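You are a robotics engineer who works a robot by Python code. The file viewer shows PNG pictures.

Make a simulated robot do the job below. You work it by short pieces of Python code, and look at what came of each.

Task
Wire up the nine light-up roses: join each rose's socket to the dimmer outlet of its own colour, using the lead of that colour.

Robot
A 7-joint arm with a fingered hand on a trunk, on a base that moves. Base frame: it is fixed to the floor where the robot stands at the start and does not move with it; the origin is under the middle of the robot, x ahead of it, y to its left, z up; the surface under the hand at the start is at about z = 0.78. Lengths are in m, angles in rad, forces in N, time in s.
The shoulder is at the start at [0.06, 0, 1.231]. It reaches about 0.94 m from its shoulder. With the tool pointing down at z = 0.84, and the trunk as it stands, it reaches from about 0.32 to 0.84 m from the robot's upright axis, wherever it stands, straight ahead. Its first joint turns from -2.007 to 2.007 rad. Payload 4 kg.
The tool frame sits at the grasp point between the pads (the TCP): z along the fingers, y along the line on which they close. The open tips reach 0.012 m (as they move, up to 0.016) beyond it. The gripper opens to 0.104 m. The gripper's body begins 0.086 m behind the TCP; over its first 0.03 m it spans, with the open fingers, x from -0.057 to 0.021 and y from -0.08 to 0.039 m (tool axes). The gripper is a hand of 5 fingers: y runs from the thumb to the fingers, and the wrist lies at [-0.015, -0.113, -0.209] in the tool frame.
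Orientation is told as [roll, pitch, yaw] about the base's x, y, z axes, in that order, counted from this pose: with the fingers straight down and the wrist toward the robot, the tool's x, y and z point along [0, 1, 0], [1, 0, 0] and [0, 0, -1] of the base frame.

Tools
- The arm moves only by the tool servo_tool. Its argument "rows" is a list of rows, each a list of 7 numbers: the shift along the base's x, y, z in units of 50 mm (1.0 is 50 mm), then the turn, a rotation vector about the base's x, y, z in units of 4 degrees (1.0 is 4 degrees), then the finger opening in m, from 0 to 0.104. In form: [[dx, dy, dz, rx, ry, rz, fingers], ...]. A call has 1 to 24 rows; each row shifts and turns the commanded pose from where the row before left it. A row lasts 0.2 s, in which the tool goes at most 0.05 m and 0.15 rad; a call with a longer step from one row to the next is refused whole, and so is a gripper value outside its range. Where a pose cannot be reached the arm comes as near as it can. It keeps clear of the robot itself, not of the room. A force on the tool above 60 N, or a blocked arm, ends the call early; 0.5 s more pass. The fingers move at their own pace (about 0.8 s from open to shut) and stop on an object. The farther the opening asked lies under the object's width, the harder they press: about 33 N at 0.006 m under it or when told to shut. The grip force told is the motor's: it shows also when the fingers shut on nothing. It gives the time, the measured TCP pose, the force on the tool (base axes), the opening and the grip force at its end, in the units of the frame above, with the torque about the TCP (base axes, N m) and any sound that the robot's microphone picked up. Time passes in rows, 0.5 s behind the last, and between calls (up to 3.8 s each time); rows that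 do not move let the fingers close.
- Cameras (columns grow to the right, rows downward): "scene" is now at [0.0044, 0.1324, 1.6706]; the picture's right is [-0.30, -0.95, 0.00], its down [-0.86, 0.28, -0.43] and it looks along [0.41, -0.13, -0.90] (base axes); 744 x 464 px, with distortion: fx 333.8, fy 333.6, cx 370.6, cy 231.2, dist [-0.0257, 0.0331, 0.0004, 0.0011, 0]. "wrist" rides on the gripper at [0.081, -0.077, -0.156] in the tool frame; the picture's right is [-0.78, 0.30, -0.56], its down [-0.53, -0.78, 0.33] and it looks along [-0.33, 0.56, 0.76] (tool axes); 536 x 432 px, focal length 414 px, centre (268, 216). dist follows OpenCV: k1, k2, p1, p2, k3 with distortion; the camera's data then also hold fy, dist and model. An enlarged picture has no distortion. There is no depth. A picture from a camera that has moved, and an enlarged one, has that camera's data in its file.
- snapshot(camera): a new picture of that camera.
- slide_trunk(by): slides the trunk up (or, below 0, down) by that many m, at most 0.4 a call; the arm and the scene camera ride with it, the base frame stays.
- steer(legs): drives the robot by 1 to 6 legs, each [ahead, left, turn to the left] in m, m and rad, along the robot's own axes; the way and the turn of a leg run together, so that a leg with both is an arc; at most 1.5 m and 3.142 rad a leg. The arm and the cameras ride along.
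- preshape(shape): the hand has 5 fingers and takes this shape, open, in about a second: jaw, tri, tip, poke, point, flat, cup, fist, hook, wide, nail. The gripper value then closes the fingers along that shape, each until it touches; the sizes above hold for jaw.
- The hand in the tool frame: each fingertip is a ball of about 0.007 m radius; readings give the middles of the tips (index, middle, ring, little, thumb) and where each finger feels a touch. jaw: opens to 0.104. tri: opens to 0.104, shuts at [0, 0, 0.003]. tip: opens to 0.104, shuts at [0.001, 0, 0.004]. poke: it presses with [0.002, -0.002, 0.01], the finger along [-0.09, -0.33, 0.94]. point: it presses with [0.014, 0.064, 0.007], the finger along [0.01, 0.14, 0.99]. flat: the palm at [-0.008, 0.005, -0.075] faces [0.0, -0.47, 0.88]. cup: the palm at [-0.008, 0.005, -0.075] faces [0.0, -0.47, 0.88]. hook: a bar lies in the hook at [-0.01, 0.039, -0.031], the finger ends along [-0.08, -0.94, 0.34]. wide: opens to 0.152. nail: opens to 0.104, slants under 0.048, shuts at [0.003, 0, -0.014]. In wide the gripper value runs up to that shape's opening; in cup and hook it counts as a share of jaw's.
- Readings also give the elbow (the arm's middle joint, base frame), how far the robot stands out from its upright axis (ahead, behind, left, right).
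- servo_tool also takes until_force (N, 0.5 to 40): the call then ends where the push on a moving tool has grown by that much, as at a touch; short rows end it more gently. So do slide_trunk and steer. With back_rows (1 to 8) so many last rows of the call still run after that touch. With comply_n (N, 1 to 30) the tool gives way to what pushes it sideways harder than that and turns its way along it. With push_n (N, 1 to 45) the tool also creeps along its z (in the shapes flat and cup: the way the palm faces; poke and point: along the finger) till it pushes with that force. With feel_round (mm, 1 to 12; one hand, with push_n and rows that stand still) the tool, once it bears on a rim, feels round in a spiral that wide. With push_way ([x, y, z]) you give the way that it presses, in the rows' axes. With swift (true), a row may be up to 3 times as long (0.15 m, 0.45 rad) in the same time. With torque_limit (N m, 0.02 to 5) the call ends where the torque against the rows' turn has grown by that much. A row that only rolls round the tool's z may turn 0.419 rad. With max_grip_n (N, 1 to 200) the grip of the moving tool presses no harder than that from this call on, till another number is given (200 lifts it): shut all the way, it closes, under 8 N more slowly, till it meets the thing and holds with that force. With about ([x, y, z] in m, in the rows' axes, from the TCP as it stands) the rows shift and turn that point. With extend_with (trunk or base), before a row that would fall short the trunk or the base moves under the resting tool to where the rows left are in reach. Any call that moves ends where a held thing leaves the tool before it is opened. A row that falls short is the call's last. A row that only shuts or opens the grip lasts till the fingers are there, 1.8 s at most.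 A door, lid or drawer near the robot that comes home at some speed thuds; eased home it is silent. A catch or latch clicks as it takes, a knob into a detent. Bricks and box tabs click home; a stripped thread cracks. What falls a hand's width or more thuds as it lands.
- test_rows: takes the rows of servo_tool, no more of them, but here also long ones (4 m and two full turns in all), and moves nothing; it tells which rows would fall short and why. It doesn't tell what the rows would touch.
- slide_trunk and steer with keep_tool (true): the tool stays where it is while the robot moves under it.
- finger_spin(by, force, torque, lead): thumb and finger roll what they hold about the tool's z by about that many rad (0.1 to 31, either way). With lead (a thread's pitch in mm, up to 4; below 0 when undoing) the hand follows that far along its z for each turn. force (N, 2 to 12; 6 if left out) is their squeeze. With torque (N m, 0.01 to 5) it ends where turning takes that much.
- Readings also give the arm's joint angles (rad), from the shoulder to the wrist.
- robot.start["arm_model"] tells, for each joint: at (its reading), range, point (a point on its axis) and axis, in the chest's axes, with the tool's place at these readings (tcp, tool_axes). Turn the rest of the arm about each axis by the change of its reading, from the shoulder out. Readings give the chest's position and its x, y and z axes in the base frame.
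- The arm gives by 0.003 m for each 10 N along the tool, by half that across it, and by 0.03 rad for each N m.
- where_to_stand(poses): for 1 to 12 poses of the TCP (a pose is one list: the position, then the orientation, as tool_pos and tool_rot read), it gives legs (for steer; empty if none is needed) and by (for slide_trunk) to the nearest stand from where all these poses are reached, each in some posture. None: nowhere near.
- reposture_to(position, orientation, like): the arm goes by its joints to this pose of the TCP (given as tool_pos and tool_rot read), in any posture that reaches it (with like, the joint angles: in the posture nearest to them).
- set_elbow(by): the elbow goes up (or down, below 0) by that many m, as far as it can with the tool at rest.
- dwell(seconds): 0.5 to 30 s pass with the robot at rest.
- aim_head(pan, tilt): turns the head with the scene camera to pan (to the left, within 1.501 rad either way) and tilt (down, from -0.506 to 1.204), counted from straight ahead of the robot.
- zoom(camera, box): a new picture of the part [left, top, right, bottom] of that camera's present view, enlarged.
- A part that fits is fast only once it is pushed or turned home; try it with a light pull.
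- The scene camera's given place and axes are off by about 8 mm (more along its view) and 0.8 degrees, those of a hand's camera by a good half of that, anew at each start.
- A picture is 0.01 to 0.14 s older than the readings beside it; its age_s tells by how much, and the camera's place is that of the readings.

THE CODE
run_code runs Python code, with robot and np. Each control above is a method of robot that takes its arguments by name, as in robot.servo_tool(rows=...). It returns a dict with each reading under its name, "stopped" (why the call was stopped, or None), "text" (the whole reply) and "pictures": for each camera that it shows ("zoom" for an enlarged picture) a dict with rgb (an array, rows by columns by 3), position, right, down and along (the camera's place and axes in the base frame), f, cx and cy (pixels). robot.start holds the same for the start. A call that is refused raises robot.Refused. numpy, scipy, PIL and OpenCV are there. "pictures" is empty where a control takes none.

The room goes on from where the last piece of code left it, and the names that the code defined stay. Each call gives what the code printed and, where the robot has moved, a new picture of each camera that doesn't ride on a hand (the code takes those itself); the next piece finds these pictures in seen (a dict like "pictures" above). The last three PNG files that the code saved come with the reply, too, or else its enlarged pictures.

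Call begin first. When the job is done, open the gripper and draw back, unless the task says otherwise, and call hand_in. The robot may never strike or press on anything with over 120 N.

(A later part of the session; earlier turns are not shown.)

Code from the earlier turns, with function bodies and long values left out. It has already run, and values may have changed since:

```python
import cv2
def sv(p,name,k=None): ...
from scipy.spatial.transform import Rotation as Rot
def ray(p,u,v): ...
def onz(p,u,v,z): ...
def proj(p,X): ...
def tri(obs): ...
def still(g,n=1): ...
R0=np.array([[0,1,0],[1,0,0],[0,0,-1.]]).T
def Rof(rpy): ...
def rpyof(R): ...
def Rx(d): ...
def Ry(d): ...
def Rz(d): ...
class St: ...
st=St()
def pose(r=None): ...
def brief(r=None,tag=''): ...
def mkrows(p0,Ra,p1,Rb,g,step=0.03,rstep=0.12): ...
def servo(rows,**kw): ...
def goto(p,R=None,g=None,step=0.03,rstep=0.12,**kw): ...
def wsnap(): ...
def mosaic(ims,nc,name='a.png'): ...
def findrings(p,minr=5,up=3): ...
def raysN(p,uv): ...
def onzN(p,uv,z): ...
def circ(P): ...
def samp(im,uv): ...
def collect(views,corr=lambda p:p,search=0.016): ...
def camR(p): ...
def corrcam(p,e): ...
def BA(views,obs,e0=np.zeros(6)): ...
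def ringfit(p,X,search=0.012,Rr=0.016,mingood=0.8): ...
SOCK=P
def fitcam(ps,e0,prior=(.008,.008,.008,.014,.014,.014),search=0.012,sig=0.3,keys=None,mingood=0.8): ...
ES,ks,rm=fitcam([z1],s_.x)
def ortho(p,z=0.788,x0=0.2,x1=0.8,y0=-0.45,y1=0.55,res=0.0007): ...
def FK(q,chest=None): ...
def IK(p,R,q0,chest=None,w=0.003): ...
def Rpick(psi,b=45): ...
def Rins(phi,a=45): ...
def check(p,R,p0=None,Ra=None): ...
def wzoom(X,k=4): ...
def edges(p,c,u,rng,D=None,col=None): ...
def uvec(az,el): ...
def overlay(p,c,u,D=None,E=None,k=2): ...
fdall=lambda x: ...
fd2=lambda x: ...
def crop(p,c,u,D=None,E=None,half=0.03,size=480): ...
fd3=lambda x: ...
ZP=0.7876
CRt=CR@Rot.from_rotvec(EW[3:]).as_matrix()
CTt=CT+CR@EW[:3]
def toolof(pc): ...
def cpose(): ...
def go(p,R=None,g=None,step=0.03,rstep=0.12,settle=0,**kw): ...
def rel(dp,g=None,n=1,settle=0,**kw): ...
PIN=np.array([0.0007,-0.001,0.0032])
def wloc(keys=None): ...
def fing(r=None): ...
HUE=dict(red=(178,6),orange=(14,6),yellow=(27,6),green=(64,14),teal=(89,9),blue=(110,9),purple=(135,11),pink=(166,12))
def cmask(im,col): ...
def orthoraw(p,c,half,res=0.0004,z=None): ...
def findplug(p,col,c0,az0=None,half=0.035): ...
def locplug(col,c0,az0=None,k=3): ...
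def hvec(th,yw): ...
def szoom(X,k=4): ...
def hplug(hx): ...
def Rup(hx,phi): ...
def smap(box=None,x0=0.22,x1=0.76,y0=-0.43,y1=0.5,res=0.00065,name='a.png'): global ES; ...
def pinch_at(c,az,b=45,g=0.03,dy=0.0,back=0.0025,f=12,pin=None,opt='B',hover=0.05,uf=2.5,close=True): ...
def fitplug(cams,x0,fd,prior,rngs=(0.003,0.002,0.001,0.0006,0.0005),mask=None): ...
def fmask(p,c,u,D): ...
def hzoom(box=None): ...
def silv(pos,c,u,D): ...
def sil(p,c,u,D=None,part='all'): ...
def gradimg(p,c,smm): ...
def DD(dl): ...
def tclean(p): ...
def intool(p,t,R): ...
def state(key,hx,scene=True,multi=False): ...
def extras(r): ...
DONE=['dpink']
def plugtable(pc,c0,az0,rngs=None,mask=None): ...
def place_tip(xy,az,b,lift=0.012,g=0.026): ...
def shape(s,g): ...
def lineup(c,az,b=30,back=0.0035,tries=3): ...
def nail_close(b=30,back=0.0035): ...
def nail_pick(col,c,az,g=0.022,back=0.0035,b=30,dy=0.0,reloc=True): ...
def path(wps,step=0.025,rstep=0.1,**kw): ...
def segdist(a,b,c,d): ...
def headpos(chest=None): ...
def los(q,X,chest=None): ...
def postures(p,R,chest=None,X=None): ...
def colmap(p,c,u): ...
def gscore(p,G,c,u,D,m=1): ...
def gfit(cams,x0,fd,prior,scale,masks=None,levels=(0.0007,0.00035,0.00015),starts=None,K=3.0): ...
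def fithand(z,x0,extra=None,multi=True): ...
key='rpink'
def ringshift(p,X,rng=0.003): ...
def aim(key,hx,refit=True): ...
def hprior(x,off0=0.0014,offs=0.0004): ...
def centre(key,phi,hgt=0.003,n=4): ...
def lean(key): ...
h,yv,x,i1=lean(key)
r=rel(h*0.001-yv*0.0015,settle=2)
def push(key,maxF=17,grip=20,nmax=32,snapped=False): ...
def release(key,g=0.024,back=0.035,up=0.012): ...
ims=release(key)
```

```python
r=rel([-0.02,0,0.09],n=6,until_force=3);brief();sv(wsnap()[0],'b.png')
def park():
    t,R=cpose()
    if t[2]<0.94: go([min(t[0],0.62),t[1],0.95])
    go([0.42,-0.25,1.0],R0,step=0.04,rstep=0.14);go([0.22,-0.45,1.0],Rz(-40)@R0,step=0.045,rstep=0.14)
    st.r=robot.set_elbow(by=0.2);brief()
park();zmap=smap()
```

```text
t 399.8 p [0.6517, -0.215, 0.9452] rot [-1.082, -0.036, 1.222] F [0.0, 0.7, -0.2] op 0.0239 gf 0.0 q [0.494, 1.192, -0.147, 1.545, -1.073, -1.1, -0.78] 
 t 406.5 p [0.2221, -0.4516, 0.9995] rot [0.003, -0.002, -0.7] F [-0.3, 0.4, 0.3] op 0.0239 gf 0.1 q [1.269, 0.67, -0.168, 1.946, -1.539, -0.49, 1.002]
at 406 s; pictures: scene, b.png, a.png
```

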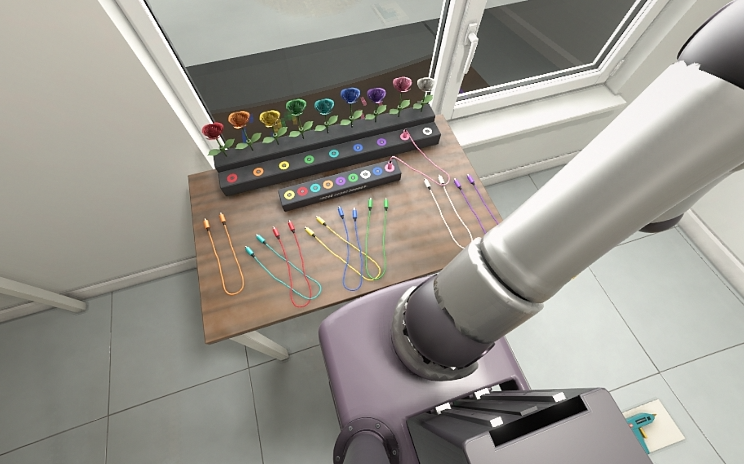

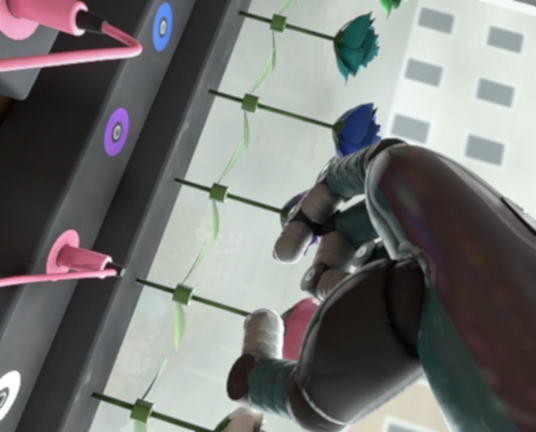

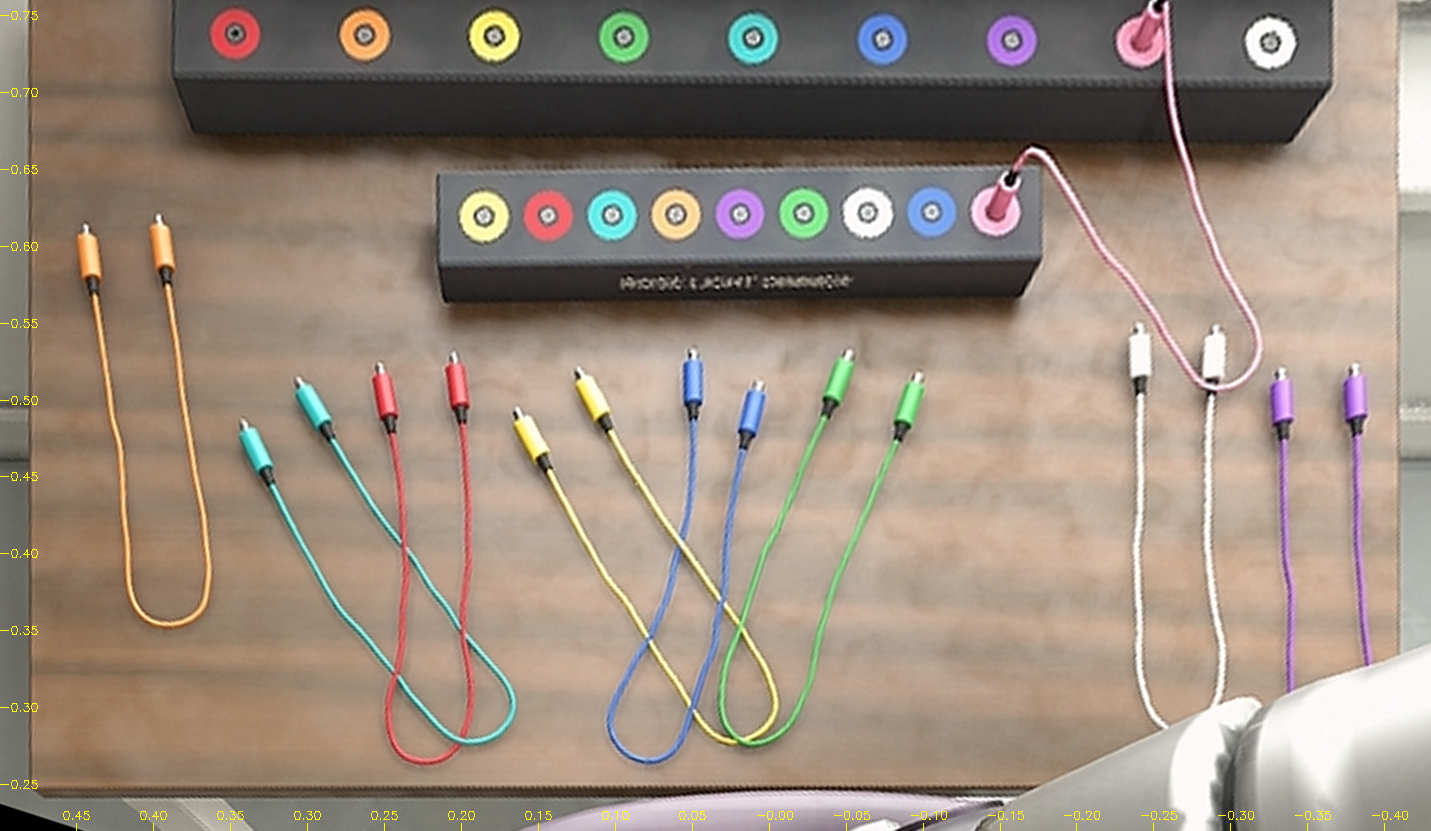

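```python
q=dict(position=CTt,right=CRt[:,0],down=CRt[:,1],along=CRt[:,2],f=414.5,cx=268,cy=216)
for n,uv,xs in (('thumb IP hub',(238,383),(0.010,0.013)),('index DIP hub',(297,217),(0.008,0.010)),('middle DIP hub',(312,280),(-0.002,0.0))):
    o,dr=ray(q,*uv);print(n,[o+dr*(x_-o[0])/dr[0] for x_ in xs])
sv(szoom([0.54,-0.27,0.79],6),'a.png',1.5);sv(szoom([0.33,0.03,0.79],6),'b.png',1.5)
def scan(z,names):
    out={};zc=corrcam(z,ES)
    for n,(col,c0) in names.items():
        f=findplug(zc,col,np.r_[c0,ZP],None,half=0.03);out[n]=f
        print(n,None if f is None else (f[0][:2],round(np.degrees(f[1])),round(f[2]*1e6)))
    return out
PL=dict(orangeA=('orange',[.593,.442]),orangeB=('orange',[.6,.394]),tealA=('teal',[.467,.335]),tealB=('teal',[.495,.296]),redA=('red',[.502,.25]),redB=('red',[.51,.203]),yellowA=('yellow',[.475,.155]),yellowB=('yellow',[.502,.115]),blueA=('blue',[.512,.05]),blueB=('blue',[.492,.01]),greenA=('green',[.512,-.046]),greenB=('green',[.497,-.09]),whiteA=('white',[.528,-.24]),whiteB=('white',[.528,-.288]),purpleA=('purple',[.498,-.333]),purpleB=('purple',[.502,-.381]))
SC=scan(zmap,PL)
```

```text
thumb IP hub [array([ 0.01  , -0.0452, -0.0253]), array([ 0.013 , -0.0466, -0.031 ])]
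index DIP hub [array([ 0.008 ,  0.03  , -0.0241]), array([ 0.01  ,  0.027 , -0.0279])]
middle DIP hub [array([-0.002 ,  0.0004, -0.0342]), array([ 0.    , -0.0015, -0.0372])]
orangeA None
orangeB None
tealA (array([0.4681, 0.3342]), 28, 335)
tealB (array([0.4965, 0.2971]), 34, 344)
redA None
redB None
yellowA None
yellowB None
blueA (array([0.5123, 0.0498]), 0, 343)
blueB (array([0.4925, 0.0113]), -13, 347)
greenA (array([ 0.5134, -0.045 ]), -21, 328)
greenB (array([ 0.4983, -0.091 ]), -18, 328)
whiteA (array([ 0.5301, -0.2411]), 1, 360)
whiteB (array([ 0.5292, -0.2892]), -4, 389)
purpleA (array([ 0.4992, -0.3324]), 4, 337)
purpleB (array([ 0.5017, -0.3803]), 3, 363)
at 406 s; pictures: a.png, b.png
```

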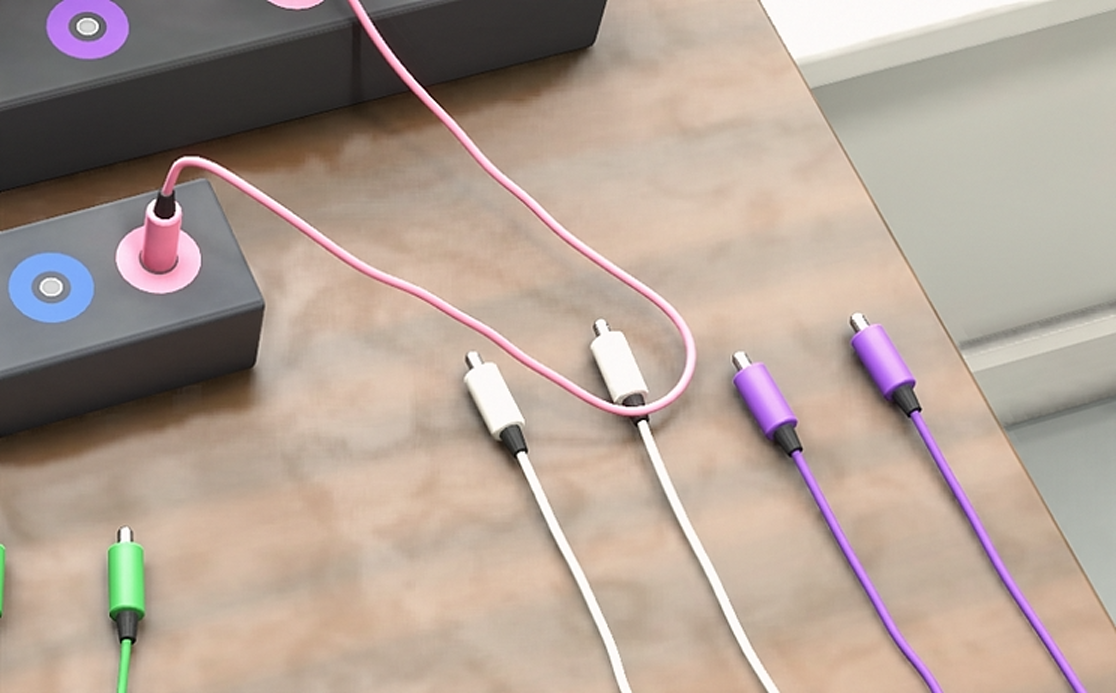

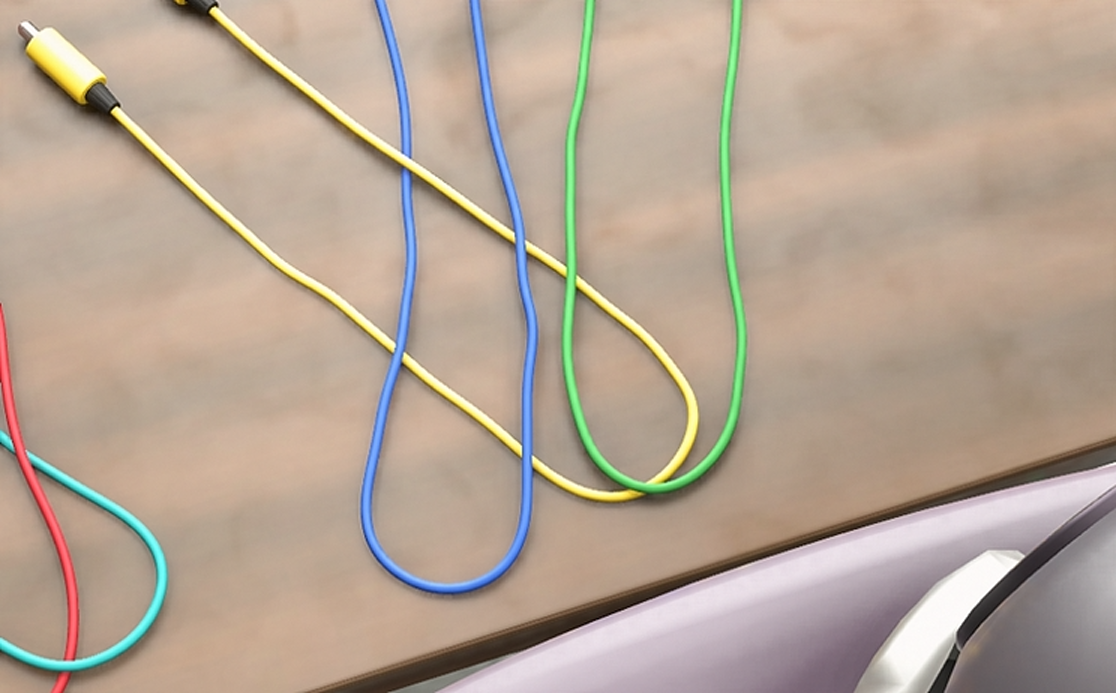

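```python
def ypr(R):
    r=rpyof(R);return np.degrees(r[2]),np.degrees(r[1]),np.degrees(r[0])
def Rypr(a): return Rz(a[0])@Ry(a[1])@Rx(a[2])@R0
def sweep(p1,R1,g=None,step=0.035,rstep=0.12,test=True,**kw):
    p0,Ra=cpose();g=st.g if g is None else g;p1=np.array(p1,float)
    a0=np.array(ypr(Ra));a1=np.array(ypr(R1));n=max(1,int(np.ceil(max(np.linalg.norm(p1-p0)/step,np.radians(np.linalg.norm(a1-a0))/rstep))))
    rows=[];Rp=Ra
    for i in range(1,n+1):
        Rn=Rypr(a0+(a1-a0)*i/n);rv=Rot.from_matrix(Rn@Rp.T).as_rotvec();Rp=Rn
        rows.append(list(map(float,list((p1-p0)/n/0.05)+list(np.degrees(rv)/4)+[g])))
    for i in range(0,n,24):
        if test:
            tt=robot.test_rows(rows=rows[i:i+24])['text']
            if not tt.startswith('every row'): print('TEST:',tt);raise RuntimeError('unreachable')
        r=servo(rows[i:i+24],**kw)
        if r['stopped']: brief();raise RuntimeError(r['stopped'])
    return r
def travel(p,R,g=None,zs=0.93,**kw):
    t,Ra=cpose();p=np.array(p,float)
    if t[2]<zs-0.01: sweep([min(t[0],0.65),t[1],zs],Ra,**kw)
    sweep([p[0],p[1],max(zs,p[2])],R,g=g,**kw)
    if p[2]<zs: sweep(p,R,step=0.025,**kw)
def viewplug(col,c0,az0,b=10,hgt=0.06):
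    c0=np.r_[c0[:2],ZP];u=uvec(az0,0);nl=np.array([-u[1],u[0],0]);Rp=Rpick(np.degrees(az0),b)
    tg=c0+[0,0,hgt]-0.02*u+0.015*nl;t,R=cpose()
    if np.linalg.norm((t-tg)[:2])>0.07 or np.abs(np.array(ypr(R))-ypr(Rp)).max()>35: travel(tg,Rp,g=0.04)
    else: sweep(tg,Rp,g=0.04)
    servo(still(0.04,1))
    return locplug(col,c0,az0)
def place_tip(xy,az,b,lift=0.012,g=0.026,via=None):
    r=rel([0,0,lift],n=max(2,int(lift/0.008)))
    if r['stopped'] or not r.get('touch'): print('LOST');return False
    Rp=Rpick(np.degrees(az),b);tgt=np.array([xy[0],xy[1],ZP])-Rp@PIN
    for w in (via or []): sweep(np.r_[w,tgt[2]+lift+0.002],Rp,step=0.015,rstep=0.08)
    r=sweep(tgt+[0,0,lift+0.002],Rp,step=0.015,rstep=0.08);fing()
    if lift>0.015: rel([0,0,-lift+0.012],n=3)
    r=rel([0,0,-0.014],n=7,until_force=1.5);servo(still(g,3));rel([0,0,0.04],n=3);return True
def shift(col,c0,az0,xy,az,lift=0.012,dy=0,b=10,g=0.024,via=None):
    shape('tip',0.04)
    c,a,im=viewplug(col,c0,np.radians(az0),b)
    if c is None: return False,[im]
    ok=pinch_at(c,a,b=b,g=g,dy=dy,hover=0.03,f=7,back=0.0)
    if not ok or not st.r.get('touch'): return False,[im,wsnap()[0]['rgb']]
    ok=place_tip(xy,np.radians(az),b,lift,via=via)
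    return ok,[im,wsnap()[0]['rgb']]
sweep([0.42,-0.15,1.0],Rz(-40)@R0)
ok,ims=shift('blue',[0.5123,0.05],0,[0.512,0.07],3);print(ok)
rel([0,0,0.03]);shape('nail',0.04)
c,az,im=viewplug('blue',[0.4925,0.0113],np.radians(-13),30)
mosaic(ims+[im,wsnap()[0]['rgb']],2)
```

```text
plug blue [0.5099 0.0499 0.7876] az 0.2 inl 54.0 seed [0.5096 0.0492] 0.2 area 334 rings 5
down at [-1.1323  0.1573  2.1006] ['dorange', 'dpurple', 'dgreen']
op 0.0241 gf 0.1 idx [0.0005, 0.0188, 0.0041] th [-0.0003, -0.0204, 0.0026] touch None
op 0.0081 gf 6.9 idx [0.001, 0.011, 0.0034] th [-0.0001, -0.0105, 0.0028] touch [[0.0004, 0.0058, 0.0047], None, None, None, [-0.0003, -0.005, 0.0047]]
op 0.008 gf 6.7 idx [0.001, 0.011, 0.0034] th [0.001, -0.0114, 0.0027] touch [[0.001, 0.0063, 0.0055], None, None, None, [-0.0002, -0.0052, 0.0043]]
True
plug blue [0.4902 0.0113 0.7876] az -13.9 inl 53.1 seed [0.4906 0.0109] -13.6 area 361 rings 4
at 436 s; pictures: scene, a.png
```

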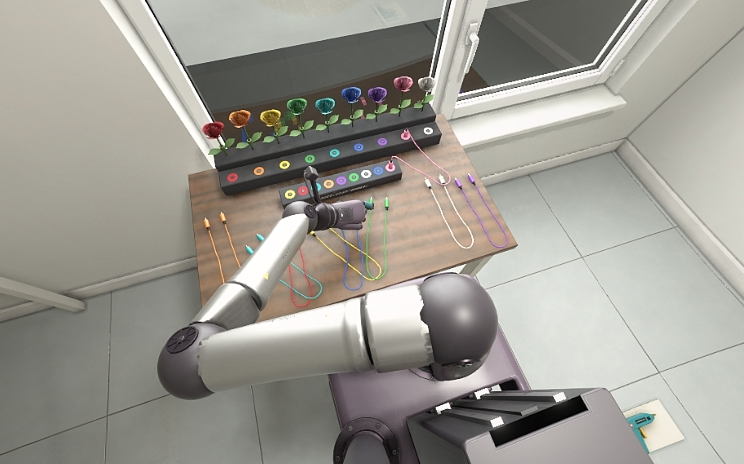

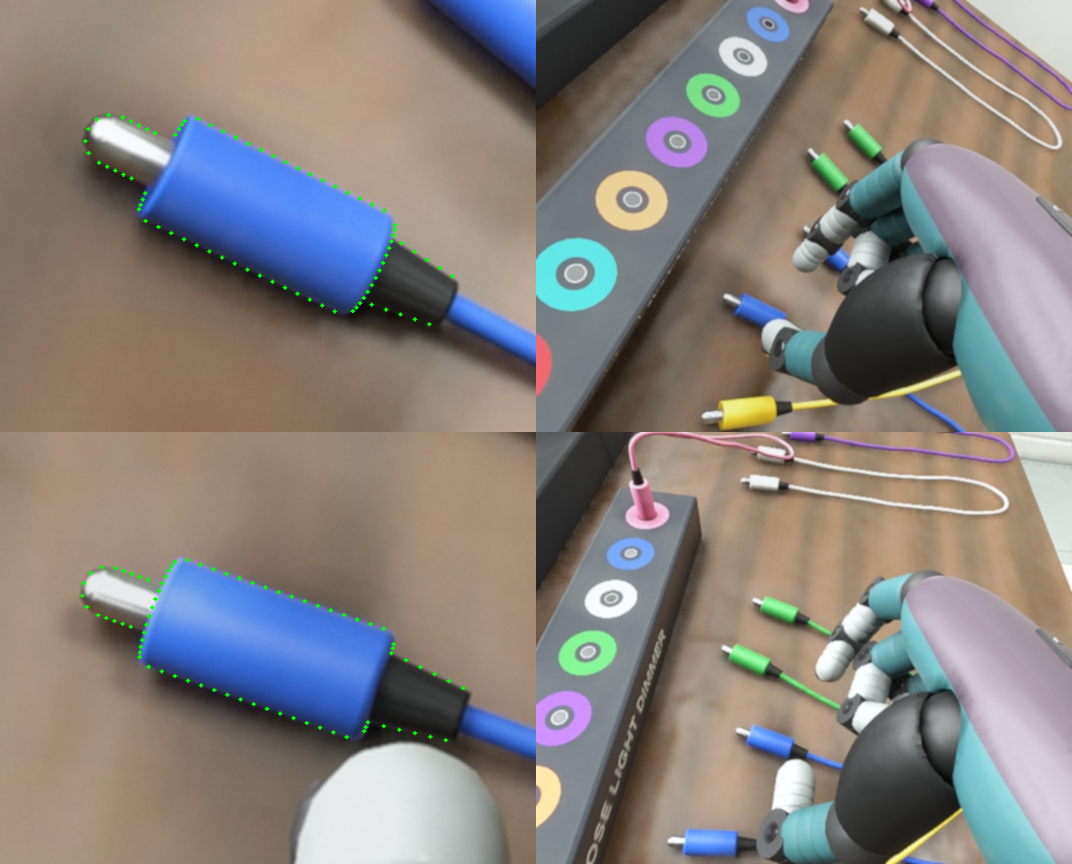

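```python
ok,ims=nail_pick('blue',c,az,reloc=False,g=0.021,back=0.003);print(ok,st.r['elbow']);mosaic(ims,2)
```

```text
down at [-0.7277  1.1697  1.1335] ['dwhite', 'dblue']
op 0.0214 gf 0.0 idx [0.0027, 0.018, -0.0135] th [0.0029, -0.018, -0.0153] touch [None, None, None, None, [-0.002, -0.0211, -0.0064]]
lineup: along 0.8 left -0.2 yaw -0.1 score 70.1
op 0.0068 gf 5.4 idx [0.0036, 0.0092, -0.0149] th [0.0037, -0.0135, -0.0151] touch [[0.0032, 0.0053, -0.0137], None, None, None, [0.0025, -0.0072, -0.0136]]
inhand c [  5.5  -2.2 -12.3] th 30.0 yw -3.7 dl -0.06 tip [24.7 -3.6 -1.3] score 46.8 prior [-0.8 -0.  -0.6 -0.  -0.4]
True [0.1676, 0.324, 1.1604]
at 445 s; pictures: scene, a.png
```

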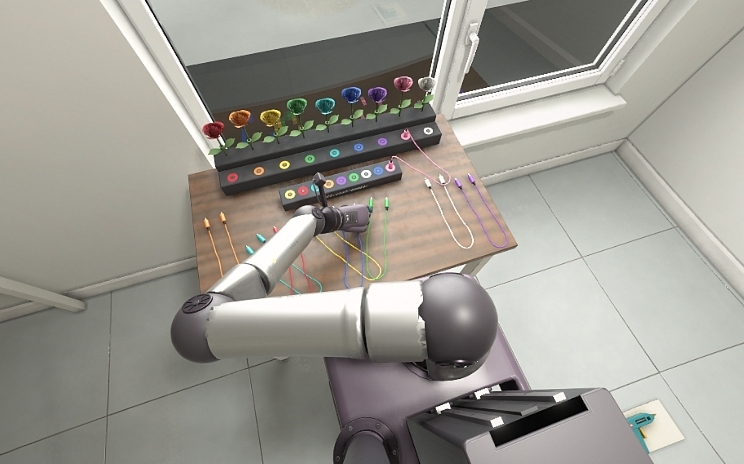

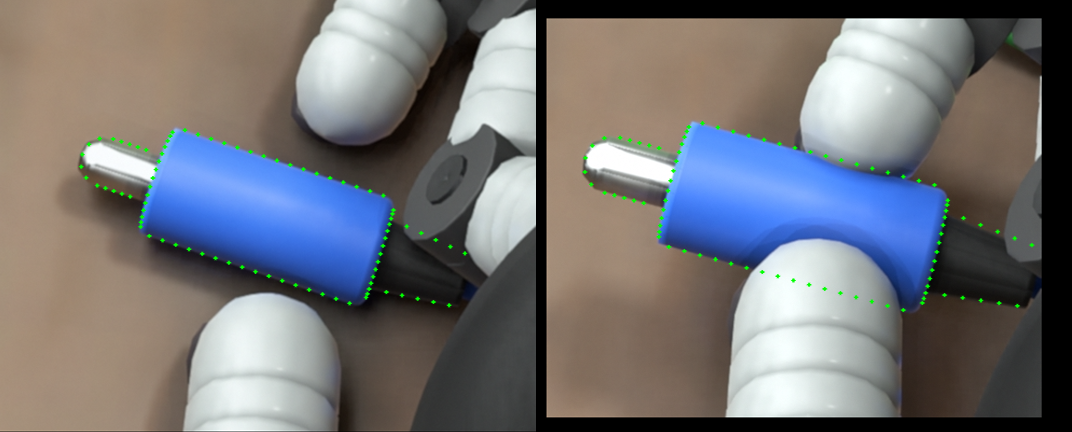

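```python
st.thsig=0.02
def hprior(x,off0=0.0014,offs=0.0004):
    ft=np.array(st.r['fingertips']);m=(ft[0]+ft[4])/2
    n=np.array([-np.sin(x[3]),0,np.cos(x[3])]);u=hvec(x[3],x[4]);q=x[:3]-((x[:3]-m)@u)*u
    return np.array([(q[1]-(m[1]+0.0007))/0.0007,((q-m)@n-off0)/offs,x[4]/0.1,(x[3]-st.th0)/st.thsig,x[5]/0.00015])
def carry(key,phi,mid=None,zc=0.90):
    t,R=cpose();X=SOCK[key]
    sweep([t[0],t[1],0.87],R,step=0.02)
    mid=np.array([0.54,X[1],zc]) if mid is None else np.array(mid)
    sweep(mid,Rins(phi,60),step=0.025,rstep=0.1);fing()
    R=Rup(st.hx,phi);tip,u=hplug(st.hx)
    sweep(X+[0,0,0.045 if key[0]=='d' else 0.035]-R@tip,R,step=0.02);sweep(X+[0,0,0.012]-R@tip,R,step=0.01);servo(still(0,2));fing();brief()
key='dblue';carry(key,12)
st.thsig=0.06;st.hx,t,R,err,ims=state(key,st.hx,multi=True);st.th0=st.hx[3];st.thsig=0.01
mosaic(ims,3)
```

```text
op 0.0067 gf 5.6 idx [0.0036, 0.0092, -0.0149] th [0.0037, -0.0135, -0.0151] touch [[0.0032, 0.0041, -0.0127], None, None, None, [0.0031, -0.0077, -0.0141]]
op 0.0067 gf 5.3 idx [0.0036, 0.0092, -0.0149] th [0.0037, -0.0135, -0.0151] touch [[0.0029, 0.0043, -0.0127], None, None, None, [0.0033, -0.0067, -0.0136]]
 t 457.6 p [0.6029, -0.1087, 0.8552] rot [-1.051, -0.061, 0.206] F [-0.07, -0.12, -0.39] op 0.0067 gf 5.3 q [-0.942, 1.847, -0.998, 1.656, 0.881, -0.283, -0.243] 
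inhand c [  5.3  -1.8 -11.2] th 28.6 yw -1.8 dl -0.08 tip [24.8 -2.5 -0.6] score 50.8 prior [-0.3  2.7 -0.3 -0.4 -0.5]
tip-socket mm [ 1.3 -1.2 12.4] axis [ 0.025  0.026 -0.999] rings 5 0.18 15
at 458 s; pictures: scene, a.png
```

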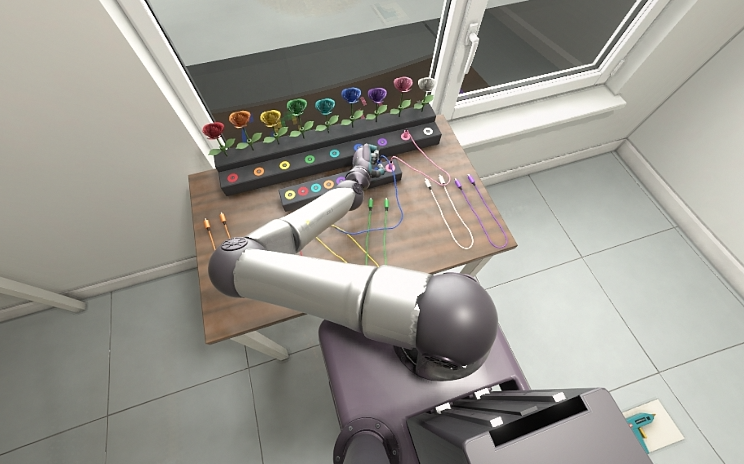

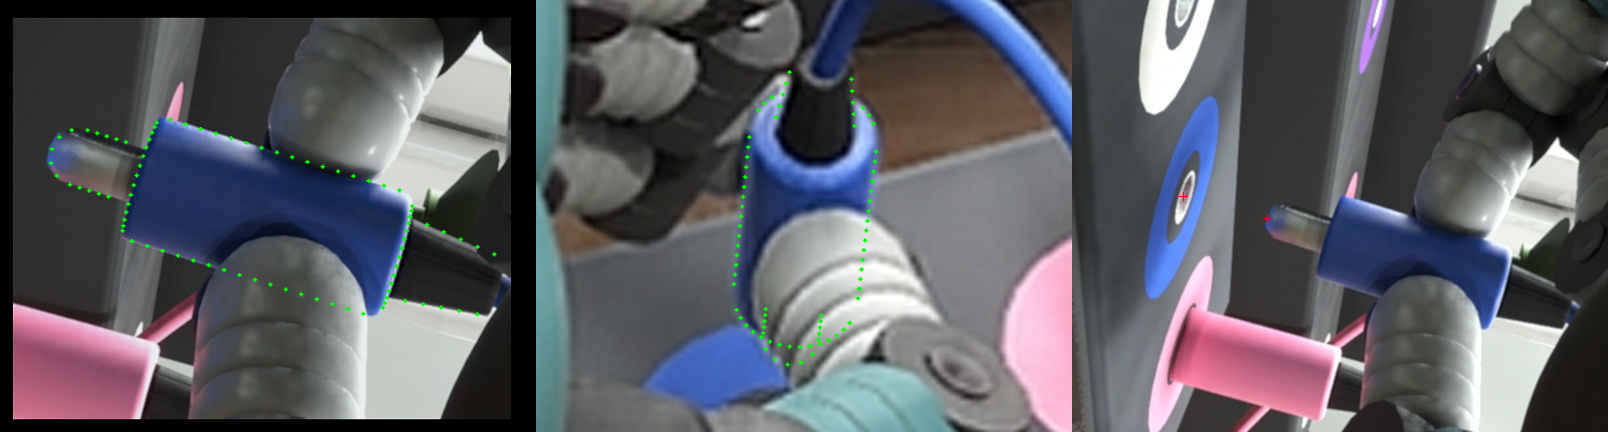

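```python
def hprior(x,off0=0.0023,offs=0.0004):
    ft=np.array(st.r['fingertips']);m=(ft[0]+ft[4])/2
    n=np.array([-np.sin(x[3]),0,np.cos(x[3])]);u=hvec(x[3],x[4]);q=x[:3]-((x[:3]-m)@u)*u
    return np.array([(q[1]-(m[1]+0.0007))/0.0007,((q-m)@n-off0)/offs,x[4]/0.1,(x[3]-st.th0)/st.thsig,x[5]/0.00015])
def centre(key,phi,hgt=0.003,n=5,nfit=0):
    for i in range(n):
        st.hx,t,R,err,ims=aim(key,st.hx,refit=(i<nfit))
        if np.linalg.norm(err[:2])<0.0007 and err[2]<hgt+0.002: break
        if i==n-1:break
        tip,u=hplug(st.hx);d=np.array([-err[0],-err[1],hgt-err[2]])
        if i==0:
            Rn=Rup(st.hx,phi);rows=mkrows(t,R,SOCK[key]+[0,0,hgt+0.001]-Rn@tip,Rn,st.g,step=0.006,rstep=0.05)
            r=servo(rows+still(st.g,2))
        else: r=rel(d*0.85,settle=2)
    return err,ims
def push(key,maxF=16,grip=22,nmax=30,snapped=False,hb=0.0018):
    t,R=cpose();h=-R[:,2].copy();h[2]=0;h/=np.linalg.norm(h)
    servo(still(0.0,1),max_grip_n=grip);F=np.zeros(3);log=[];z0=st.r['tool_pos'][2];k=-1;sh=0
    for i in range(nmax):
        ds=min(0.0003,hb-sh) if (F[2]>2.5 and not snapped) else 0;sh+=ds
        r=rel(h*ds+[0,0,-0.001],settle=2)
        F=np.array(r.get('mean force',r['wrist_force']));log.append('%.1f:(%.1f %.1f %.1f)%s'%((r['tool_pos'][2]-z0)*1000,F@h,F@R[:,1],F[2],'*'+str(r['heard']) if 'heard' in r else ''))
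        if 'heard' in r and 'snap' in str(r['heard']): snapped=True;k=i
        if r['stopped'] or not r.get('touch'): print('STOP',r['stopped']);break
        if F[2]>maxF or (snapped and i>k and F[2]>11): break
    print(' '.join(log));fing();return snapped
def finish(key,phi,nfit=0,**kw):
    err,ims=centre(key,phi,nfit=nfit)
    if np.linalg.norm(err[:2])>0.0015: print('not centred');return False,ims
    sn=push(key);ims.append(hzoom([180,225,329,345])['rgb'])
    if sn: ims+=release(key,**kw)[1:];DONE.append(key)
    return sn,ims
sn,ims=finish(key,12);print(sn);mosaic(ims,3)
```

```text
tip-socket mm [ 1.2 -1.5 12.4] axis [ 0.025  0.026 -0.999] ringshift mm [-0.3 -0.9] q 0.33
tip-socket mm [-0.3  1.8  4.2] axis [ 0.003  0.001 -1.   ] ringshift mm [-0.4 -0.2] q 0.33
tip-socket mm [-0.3  0.   3.3] axis [ 0.005  0.001 -1.   ] ringshift mm [0.2 0.8] q 0.33
0.4:(-0.1 -0.0 -0.5) -1.1:(-0.3 -0.2 -0.3) -2.3:(-0.3 0.4 -0.1) -3.9:(0.0 0.4 0.3) -4.3:(-0.2 -0.6 0.8) -5.6:(0.1 -0.9 1.6) -6.0:(-0.8 -2.1 1.8) -6.2:(-0.6 -1.9 4.3) -7.5:(-1.6 -1.9 5.0) -6.1:(-0.8 -2.7 6.5) -6.5:(-0.7 -2.4 7.1) -8.0:(-1.3 -2.0 7.7) -9.2:(-1.7 -1.5 9.3) -10.5:(-1.0 -1.8 8.7) -11.0:(-0.9 -2.2 7.9)*snap -11.2:(-1.1 -1.6 7.9) -12.9:(-1.5 -1.8 9.8) -12.9:(-1.0 -3.8 11.9)
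op 0.0055 gf 22.4 idx [0.0043, 0.008, -0.014] th [0.0024, -0.0126, -0.0152] touch [[0.0029, 0.0043, -0.0107], None, None, None, [0.0043, -0.0088, -0.0103]]
pull [4.87, 3.22, 0.82, 0.66, -1.35, -3.33]
withdrawn None None
True
at 483 s; pictures: scene, a.png
```

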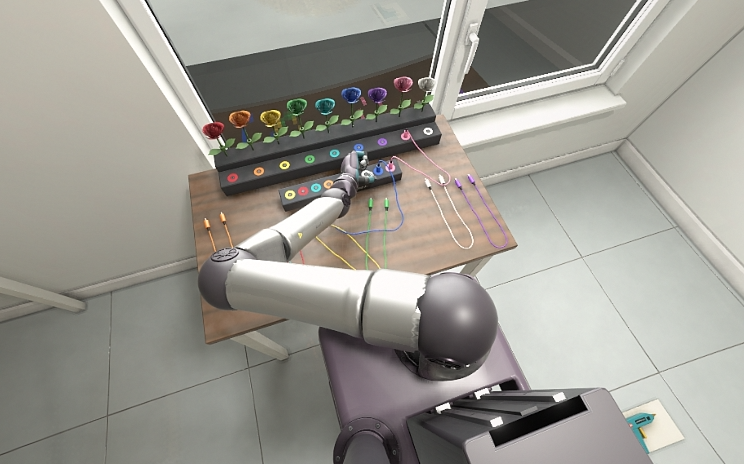

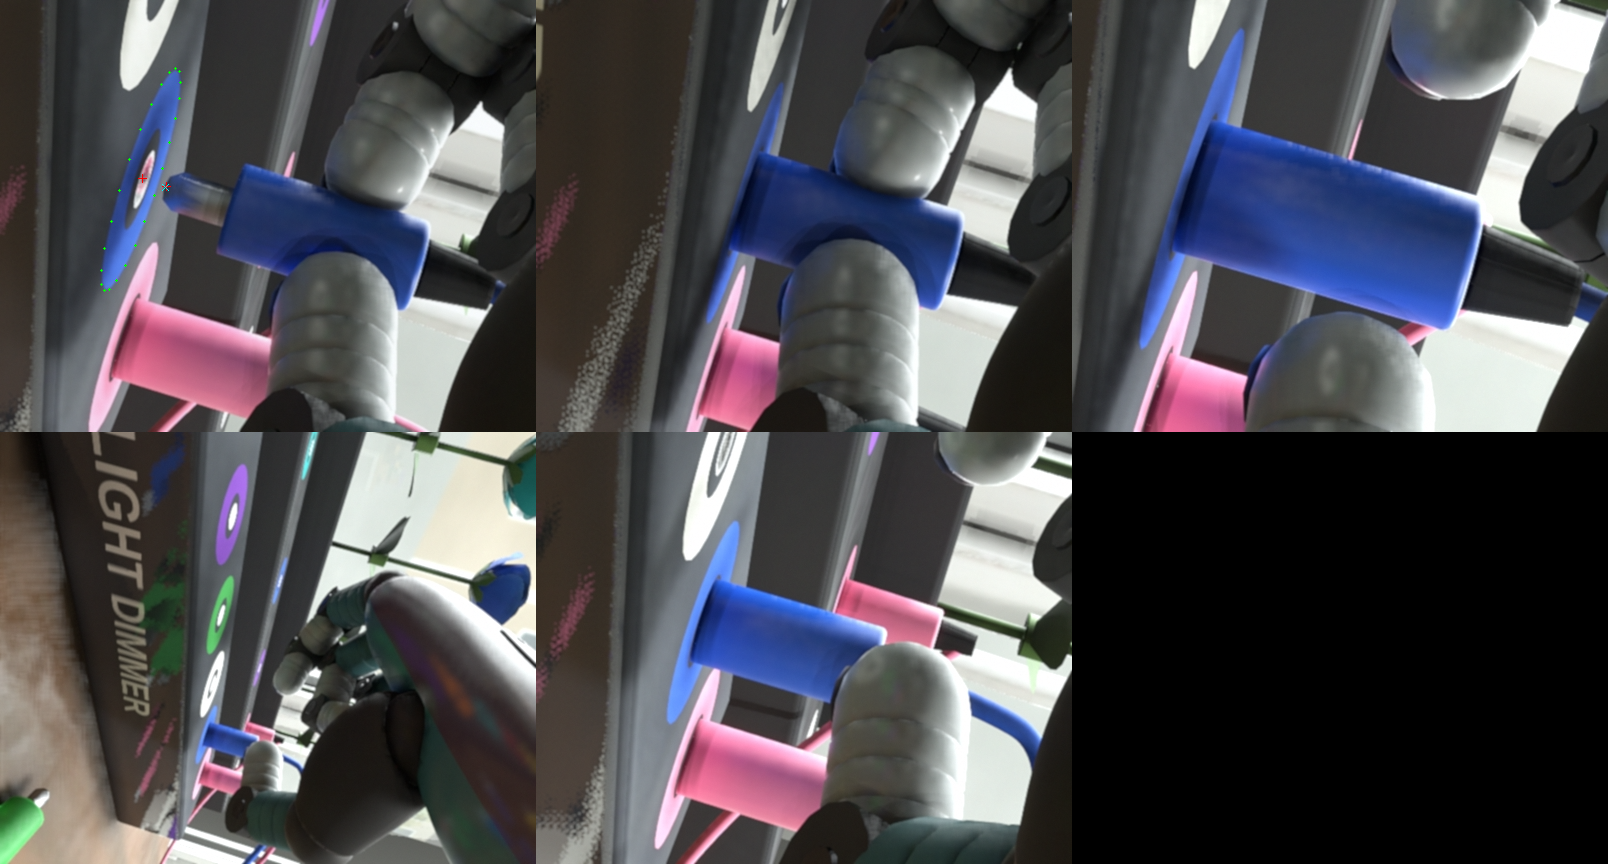

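```python
def park():
    t,R=cpose()
    if t[2]<0.94: sweep([min(t[0]-0.01,0.65),t[1],0.95],R,until_force=4)
    sweep([0.42,-0.2,1.0],Rz(-20)@R0,step=0.045,rstep=0.14);st.r=robot.set_elbow(by=0.3);sweep([0.22,-0.45,1.0],Rz(-40)@R0,step=0.045,rstep=0.14)
    st.r=robot.set_elbow(by=0.2);servo(still(st.g,1))
def unpark(): sweep([0.42,-0.2,1.0],Rz(-30)@R0,step=0.045,rstep=0.14)
HUE.update(red=(178,7),orange=(14,6),yellow=(27,6))
park();zmap=smap()
zc=corrcam(zmap,ES)
for n in ('orangeA','redA','yellowA'):
    px=np.clip(samp(zc['rgb'],proj(zc,np.array([np.r_[np.array(PL[n][1])+[dx,dy],ZP] for dx in (0,) for dy in (-0.005,-0.003,0,0.003,0.005)]))),0,255).astype(np.uint8);print(n,cv2.cvtColor(px[None],cv2.COLOR_RGB2HSV)[0].tolist())
```

```text
orangeA [[16, 130, 229], [18, 108, 255], [19, 97, 255], [15, 164, 244], [13, 179, 222]]
redA [[179, 137, 205], [179, 98, 255], [178, 115, 253], [179, 186, 215], [0, 191, 148]]
yellowA [[30, 22, 255], [24, 26, 254], [28, 73, 254], [27, 146, 254], [25, 166, 237]]
at 494 s; pictures: scene, a.png
```

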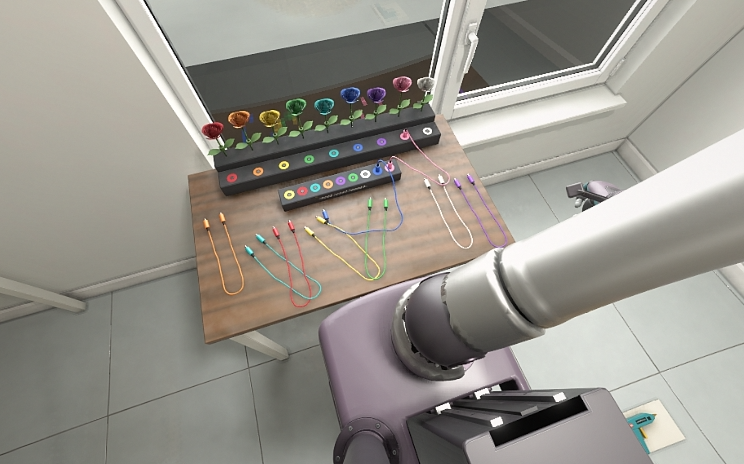

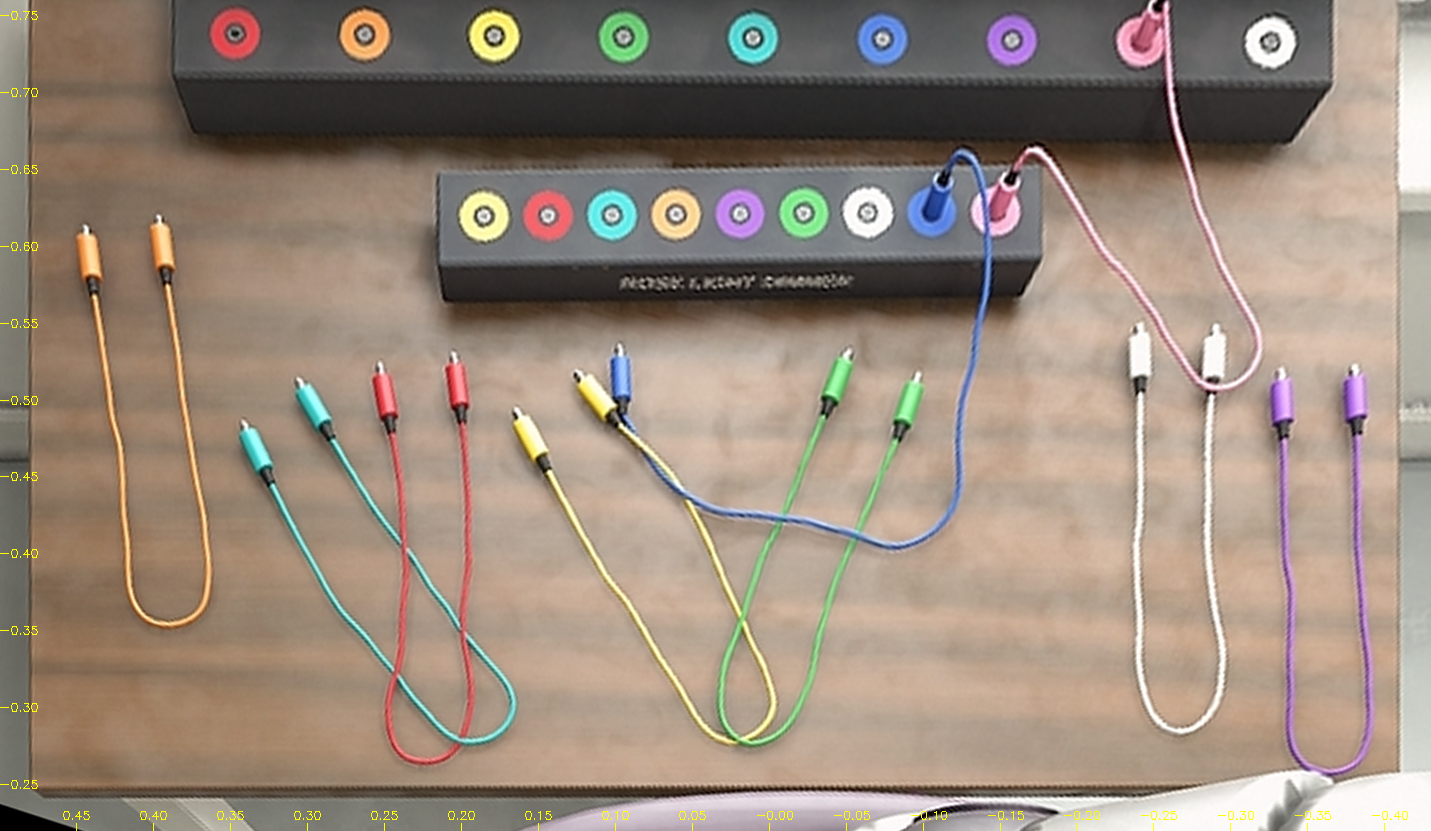

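```python
def cmask(im,col):
    h=cv2.cvtColor(im,cv2.COLOR_RGB2HSV).astype(int);H,S,Vv=h[...,0],h[...,1],h[...,2]
    if col=='white': return (S<32)&(Vv>185)
    h0,w=HUE[col];dh=np.abs((H-h0+90)%180-90)
    if col=='pink': return ((dh<w)&(S>25)&(Vv>150)&(S<170))|((S<=25)&(Vv>235))
    if col=='orange': return (dh<w+2)&(((S>135)&(Vv>170))|((S>50)&(Vv>228)))
    if col=='red': return (dh<w)&(((S>110)&(Vv>100))|((S>50)&(Vv>225)))
    if col=='yellow': return ((dh<w)&(S>80)&(Vv>150))|((dh<w+3)&(Vv>240))
    return (dh<w)&(S>55)&(Vv>90)
unpark();shape('tip',0.04)
c,az,im=viewplug('white',[0.528,-0.24],0);i1=wsnap()[0]['rgb']
ok=pinch_at(c,az,b=10,g=0.024,dy=0.004,hover=0.03,f=7,back=0.005);i2=wsnap()[0]['rgb']
if ok and st.r.get('touch'): place_tip([0.495,-0.19],0,10,lift=0.006)
mosaic([im,i1,i2,wsnap()[0]['rgb']],2)
```

```text
plug white [ 0.5255 -0.2404  0.7876] az 1.3 inl 37.9 seed [ 0.5216 -0.2409] 9.6 area 234 rings 0
down at [-1.7667  1.0759  2.047 ] []
op 0.0234 gf 0.0 idx [0.0005, 0.0189, 0.0035] th [-0.0006, -0.0196, 0.0031] touch None
op 0.0052 gf 7.1 idx [0.0004, 0.0093, 0.0046] th [-0.0005, -0.0123, 0.003] touch [[0.0008, 0.0047, 0.006], None, None, None, [0.0001, -0.0072, 0.0052]]
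op 0.0054 gf 7.5 idx [0.0004, 0.0093, 0.0046] th [-0.0005, -0.0123, 0.003] touch [[0.0012, 0.0041, 0.0056], None, None, None, [-0.0014, -0.0073, 0.0054]]
at 517 s; pictures: scene, a.png
```

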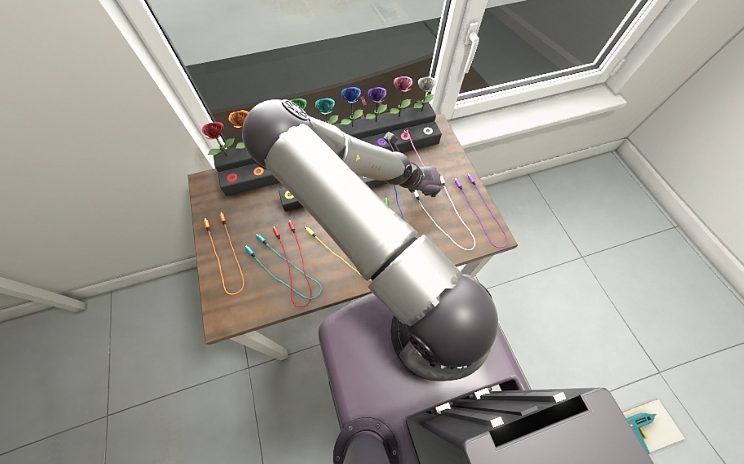

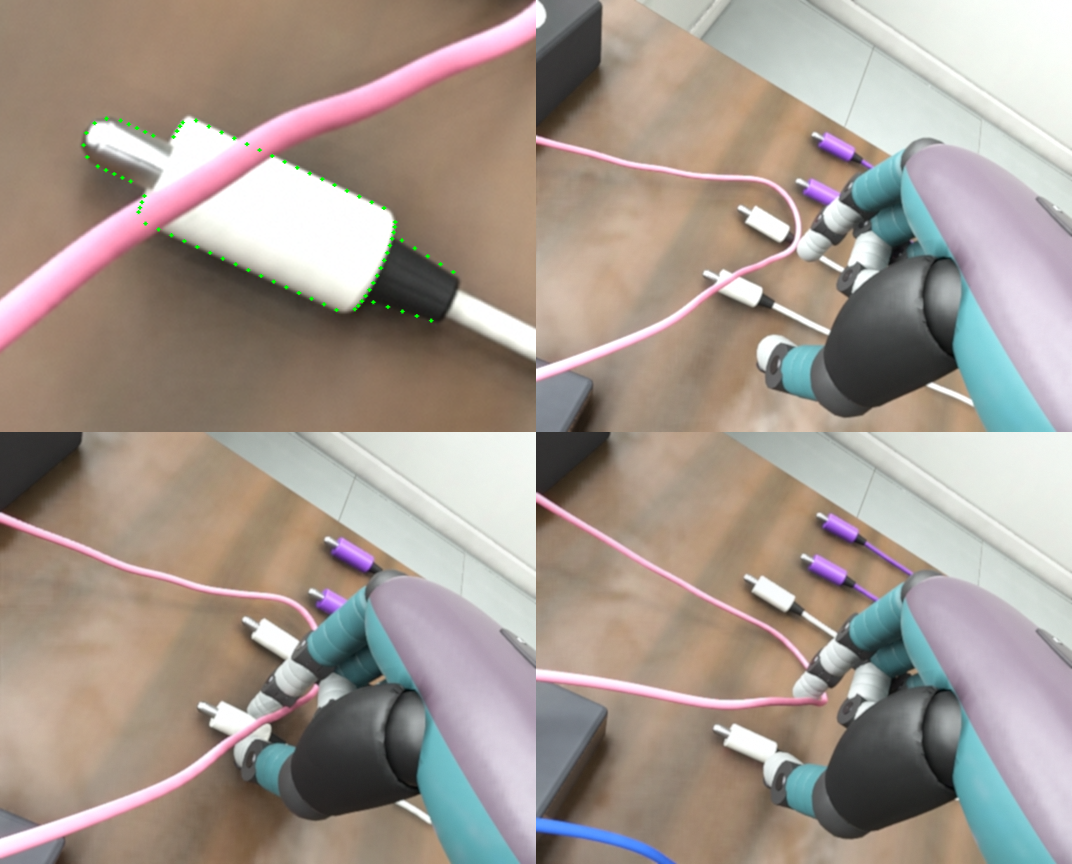

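```python
t,R=cpose();print(t,st.r.get('touch'))
r=sweep([0.53,-0.27,t[2]-0.003],R,step=0.012,until_force=3);i0=wsnap()[0]['rgb']
r=sweep([0.585,-0.335,t[2]-0.003],R,step=0.012,until_force=3);i1=wsnap()[0]['rgb']
rel([-0.005,0.01,0.09],n=5,until_force=3);i2=wsnap()[0]['rgb']
mosaic([i0,i1,i2],3)
park();smap(name='b.png',y1=0.2);
```

```text
[ 0.4929 -0.1902  0.8326] None
at 539 s; pictures: scene, a.png, b.png
```

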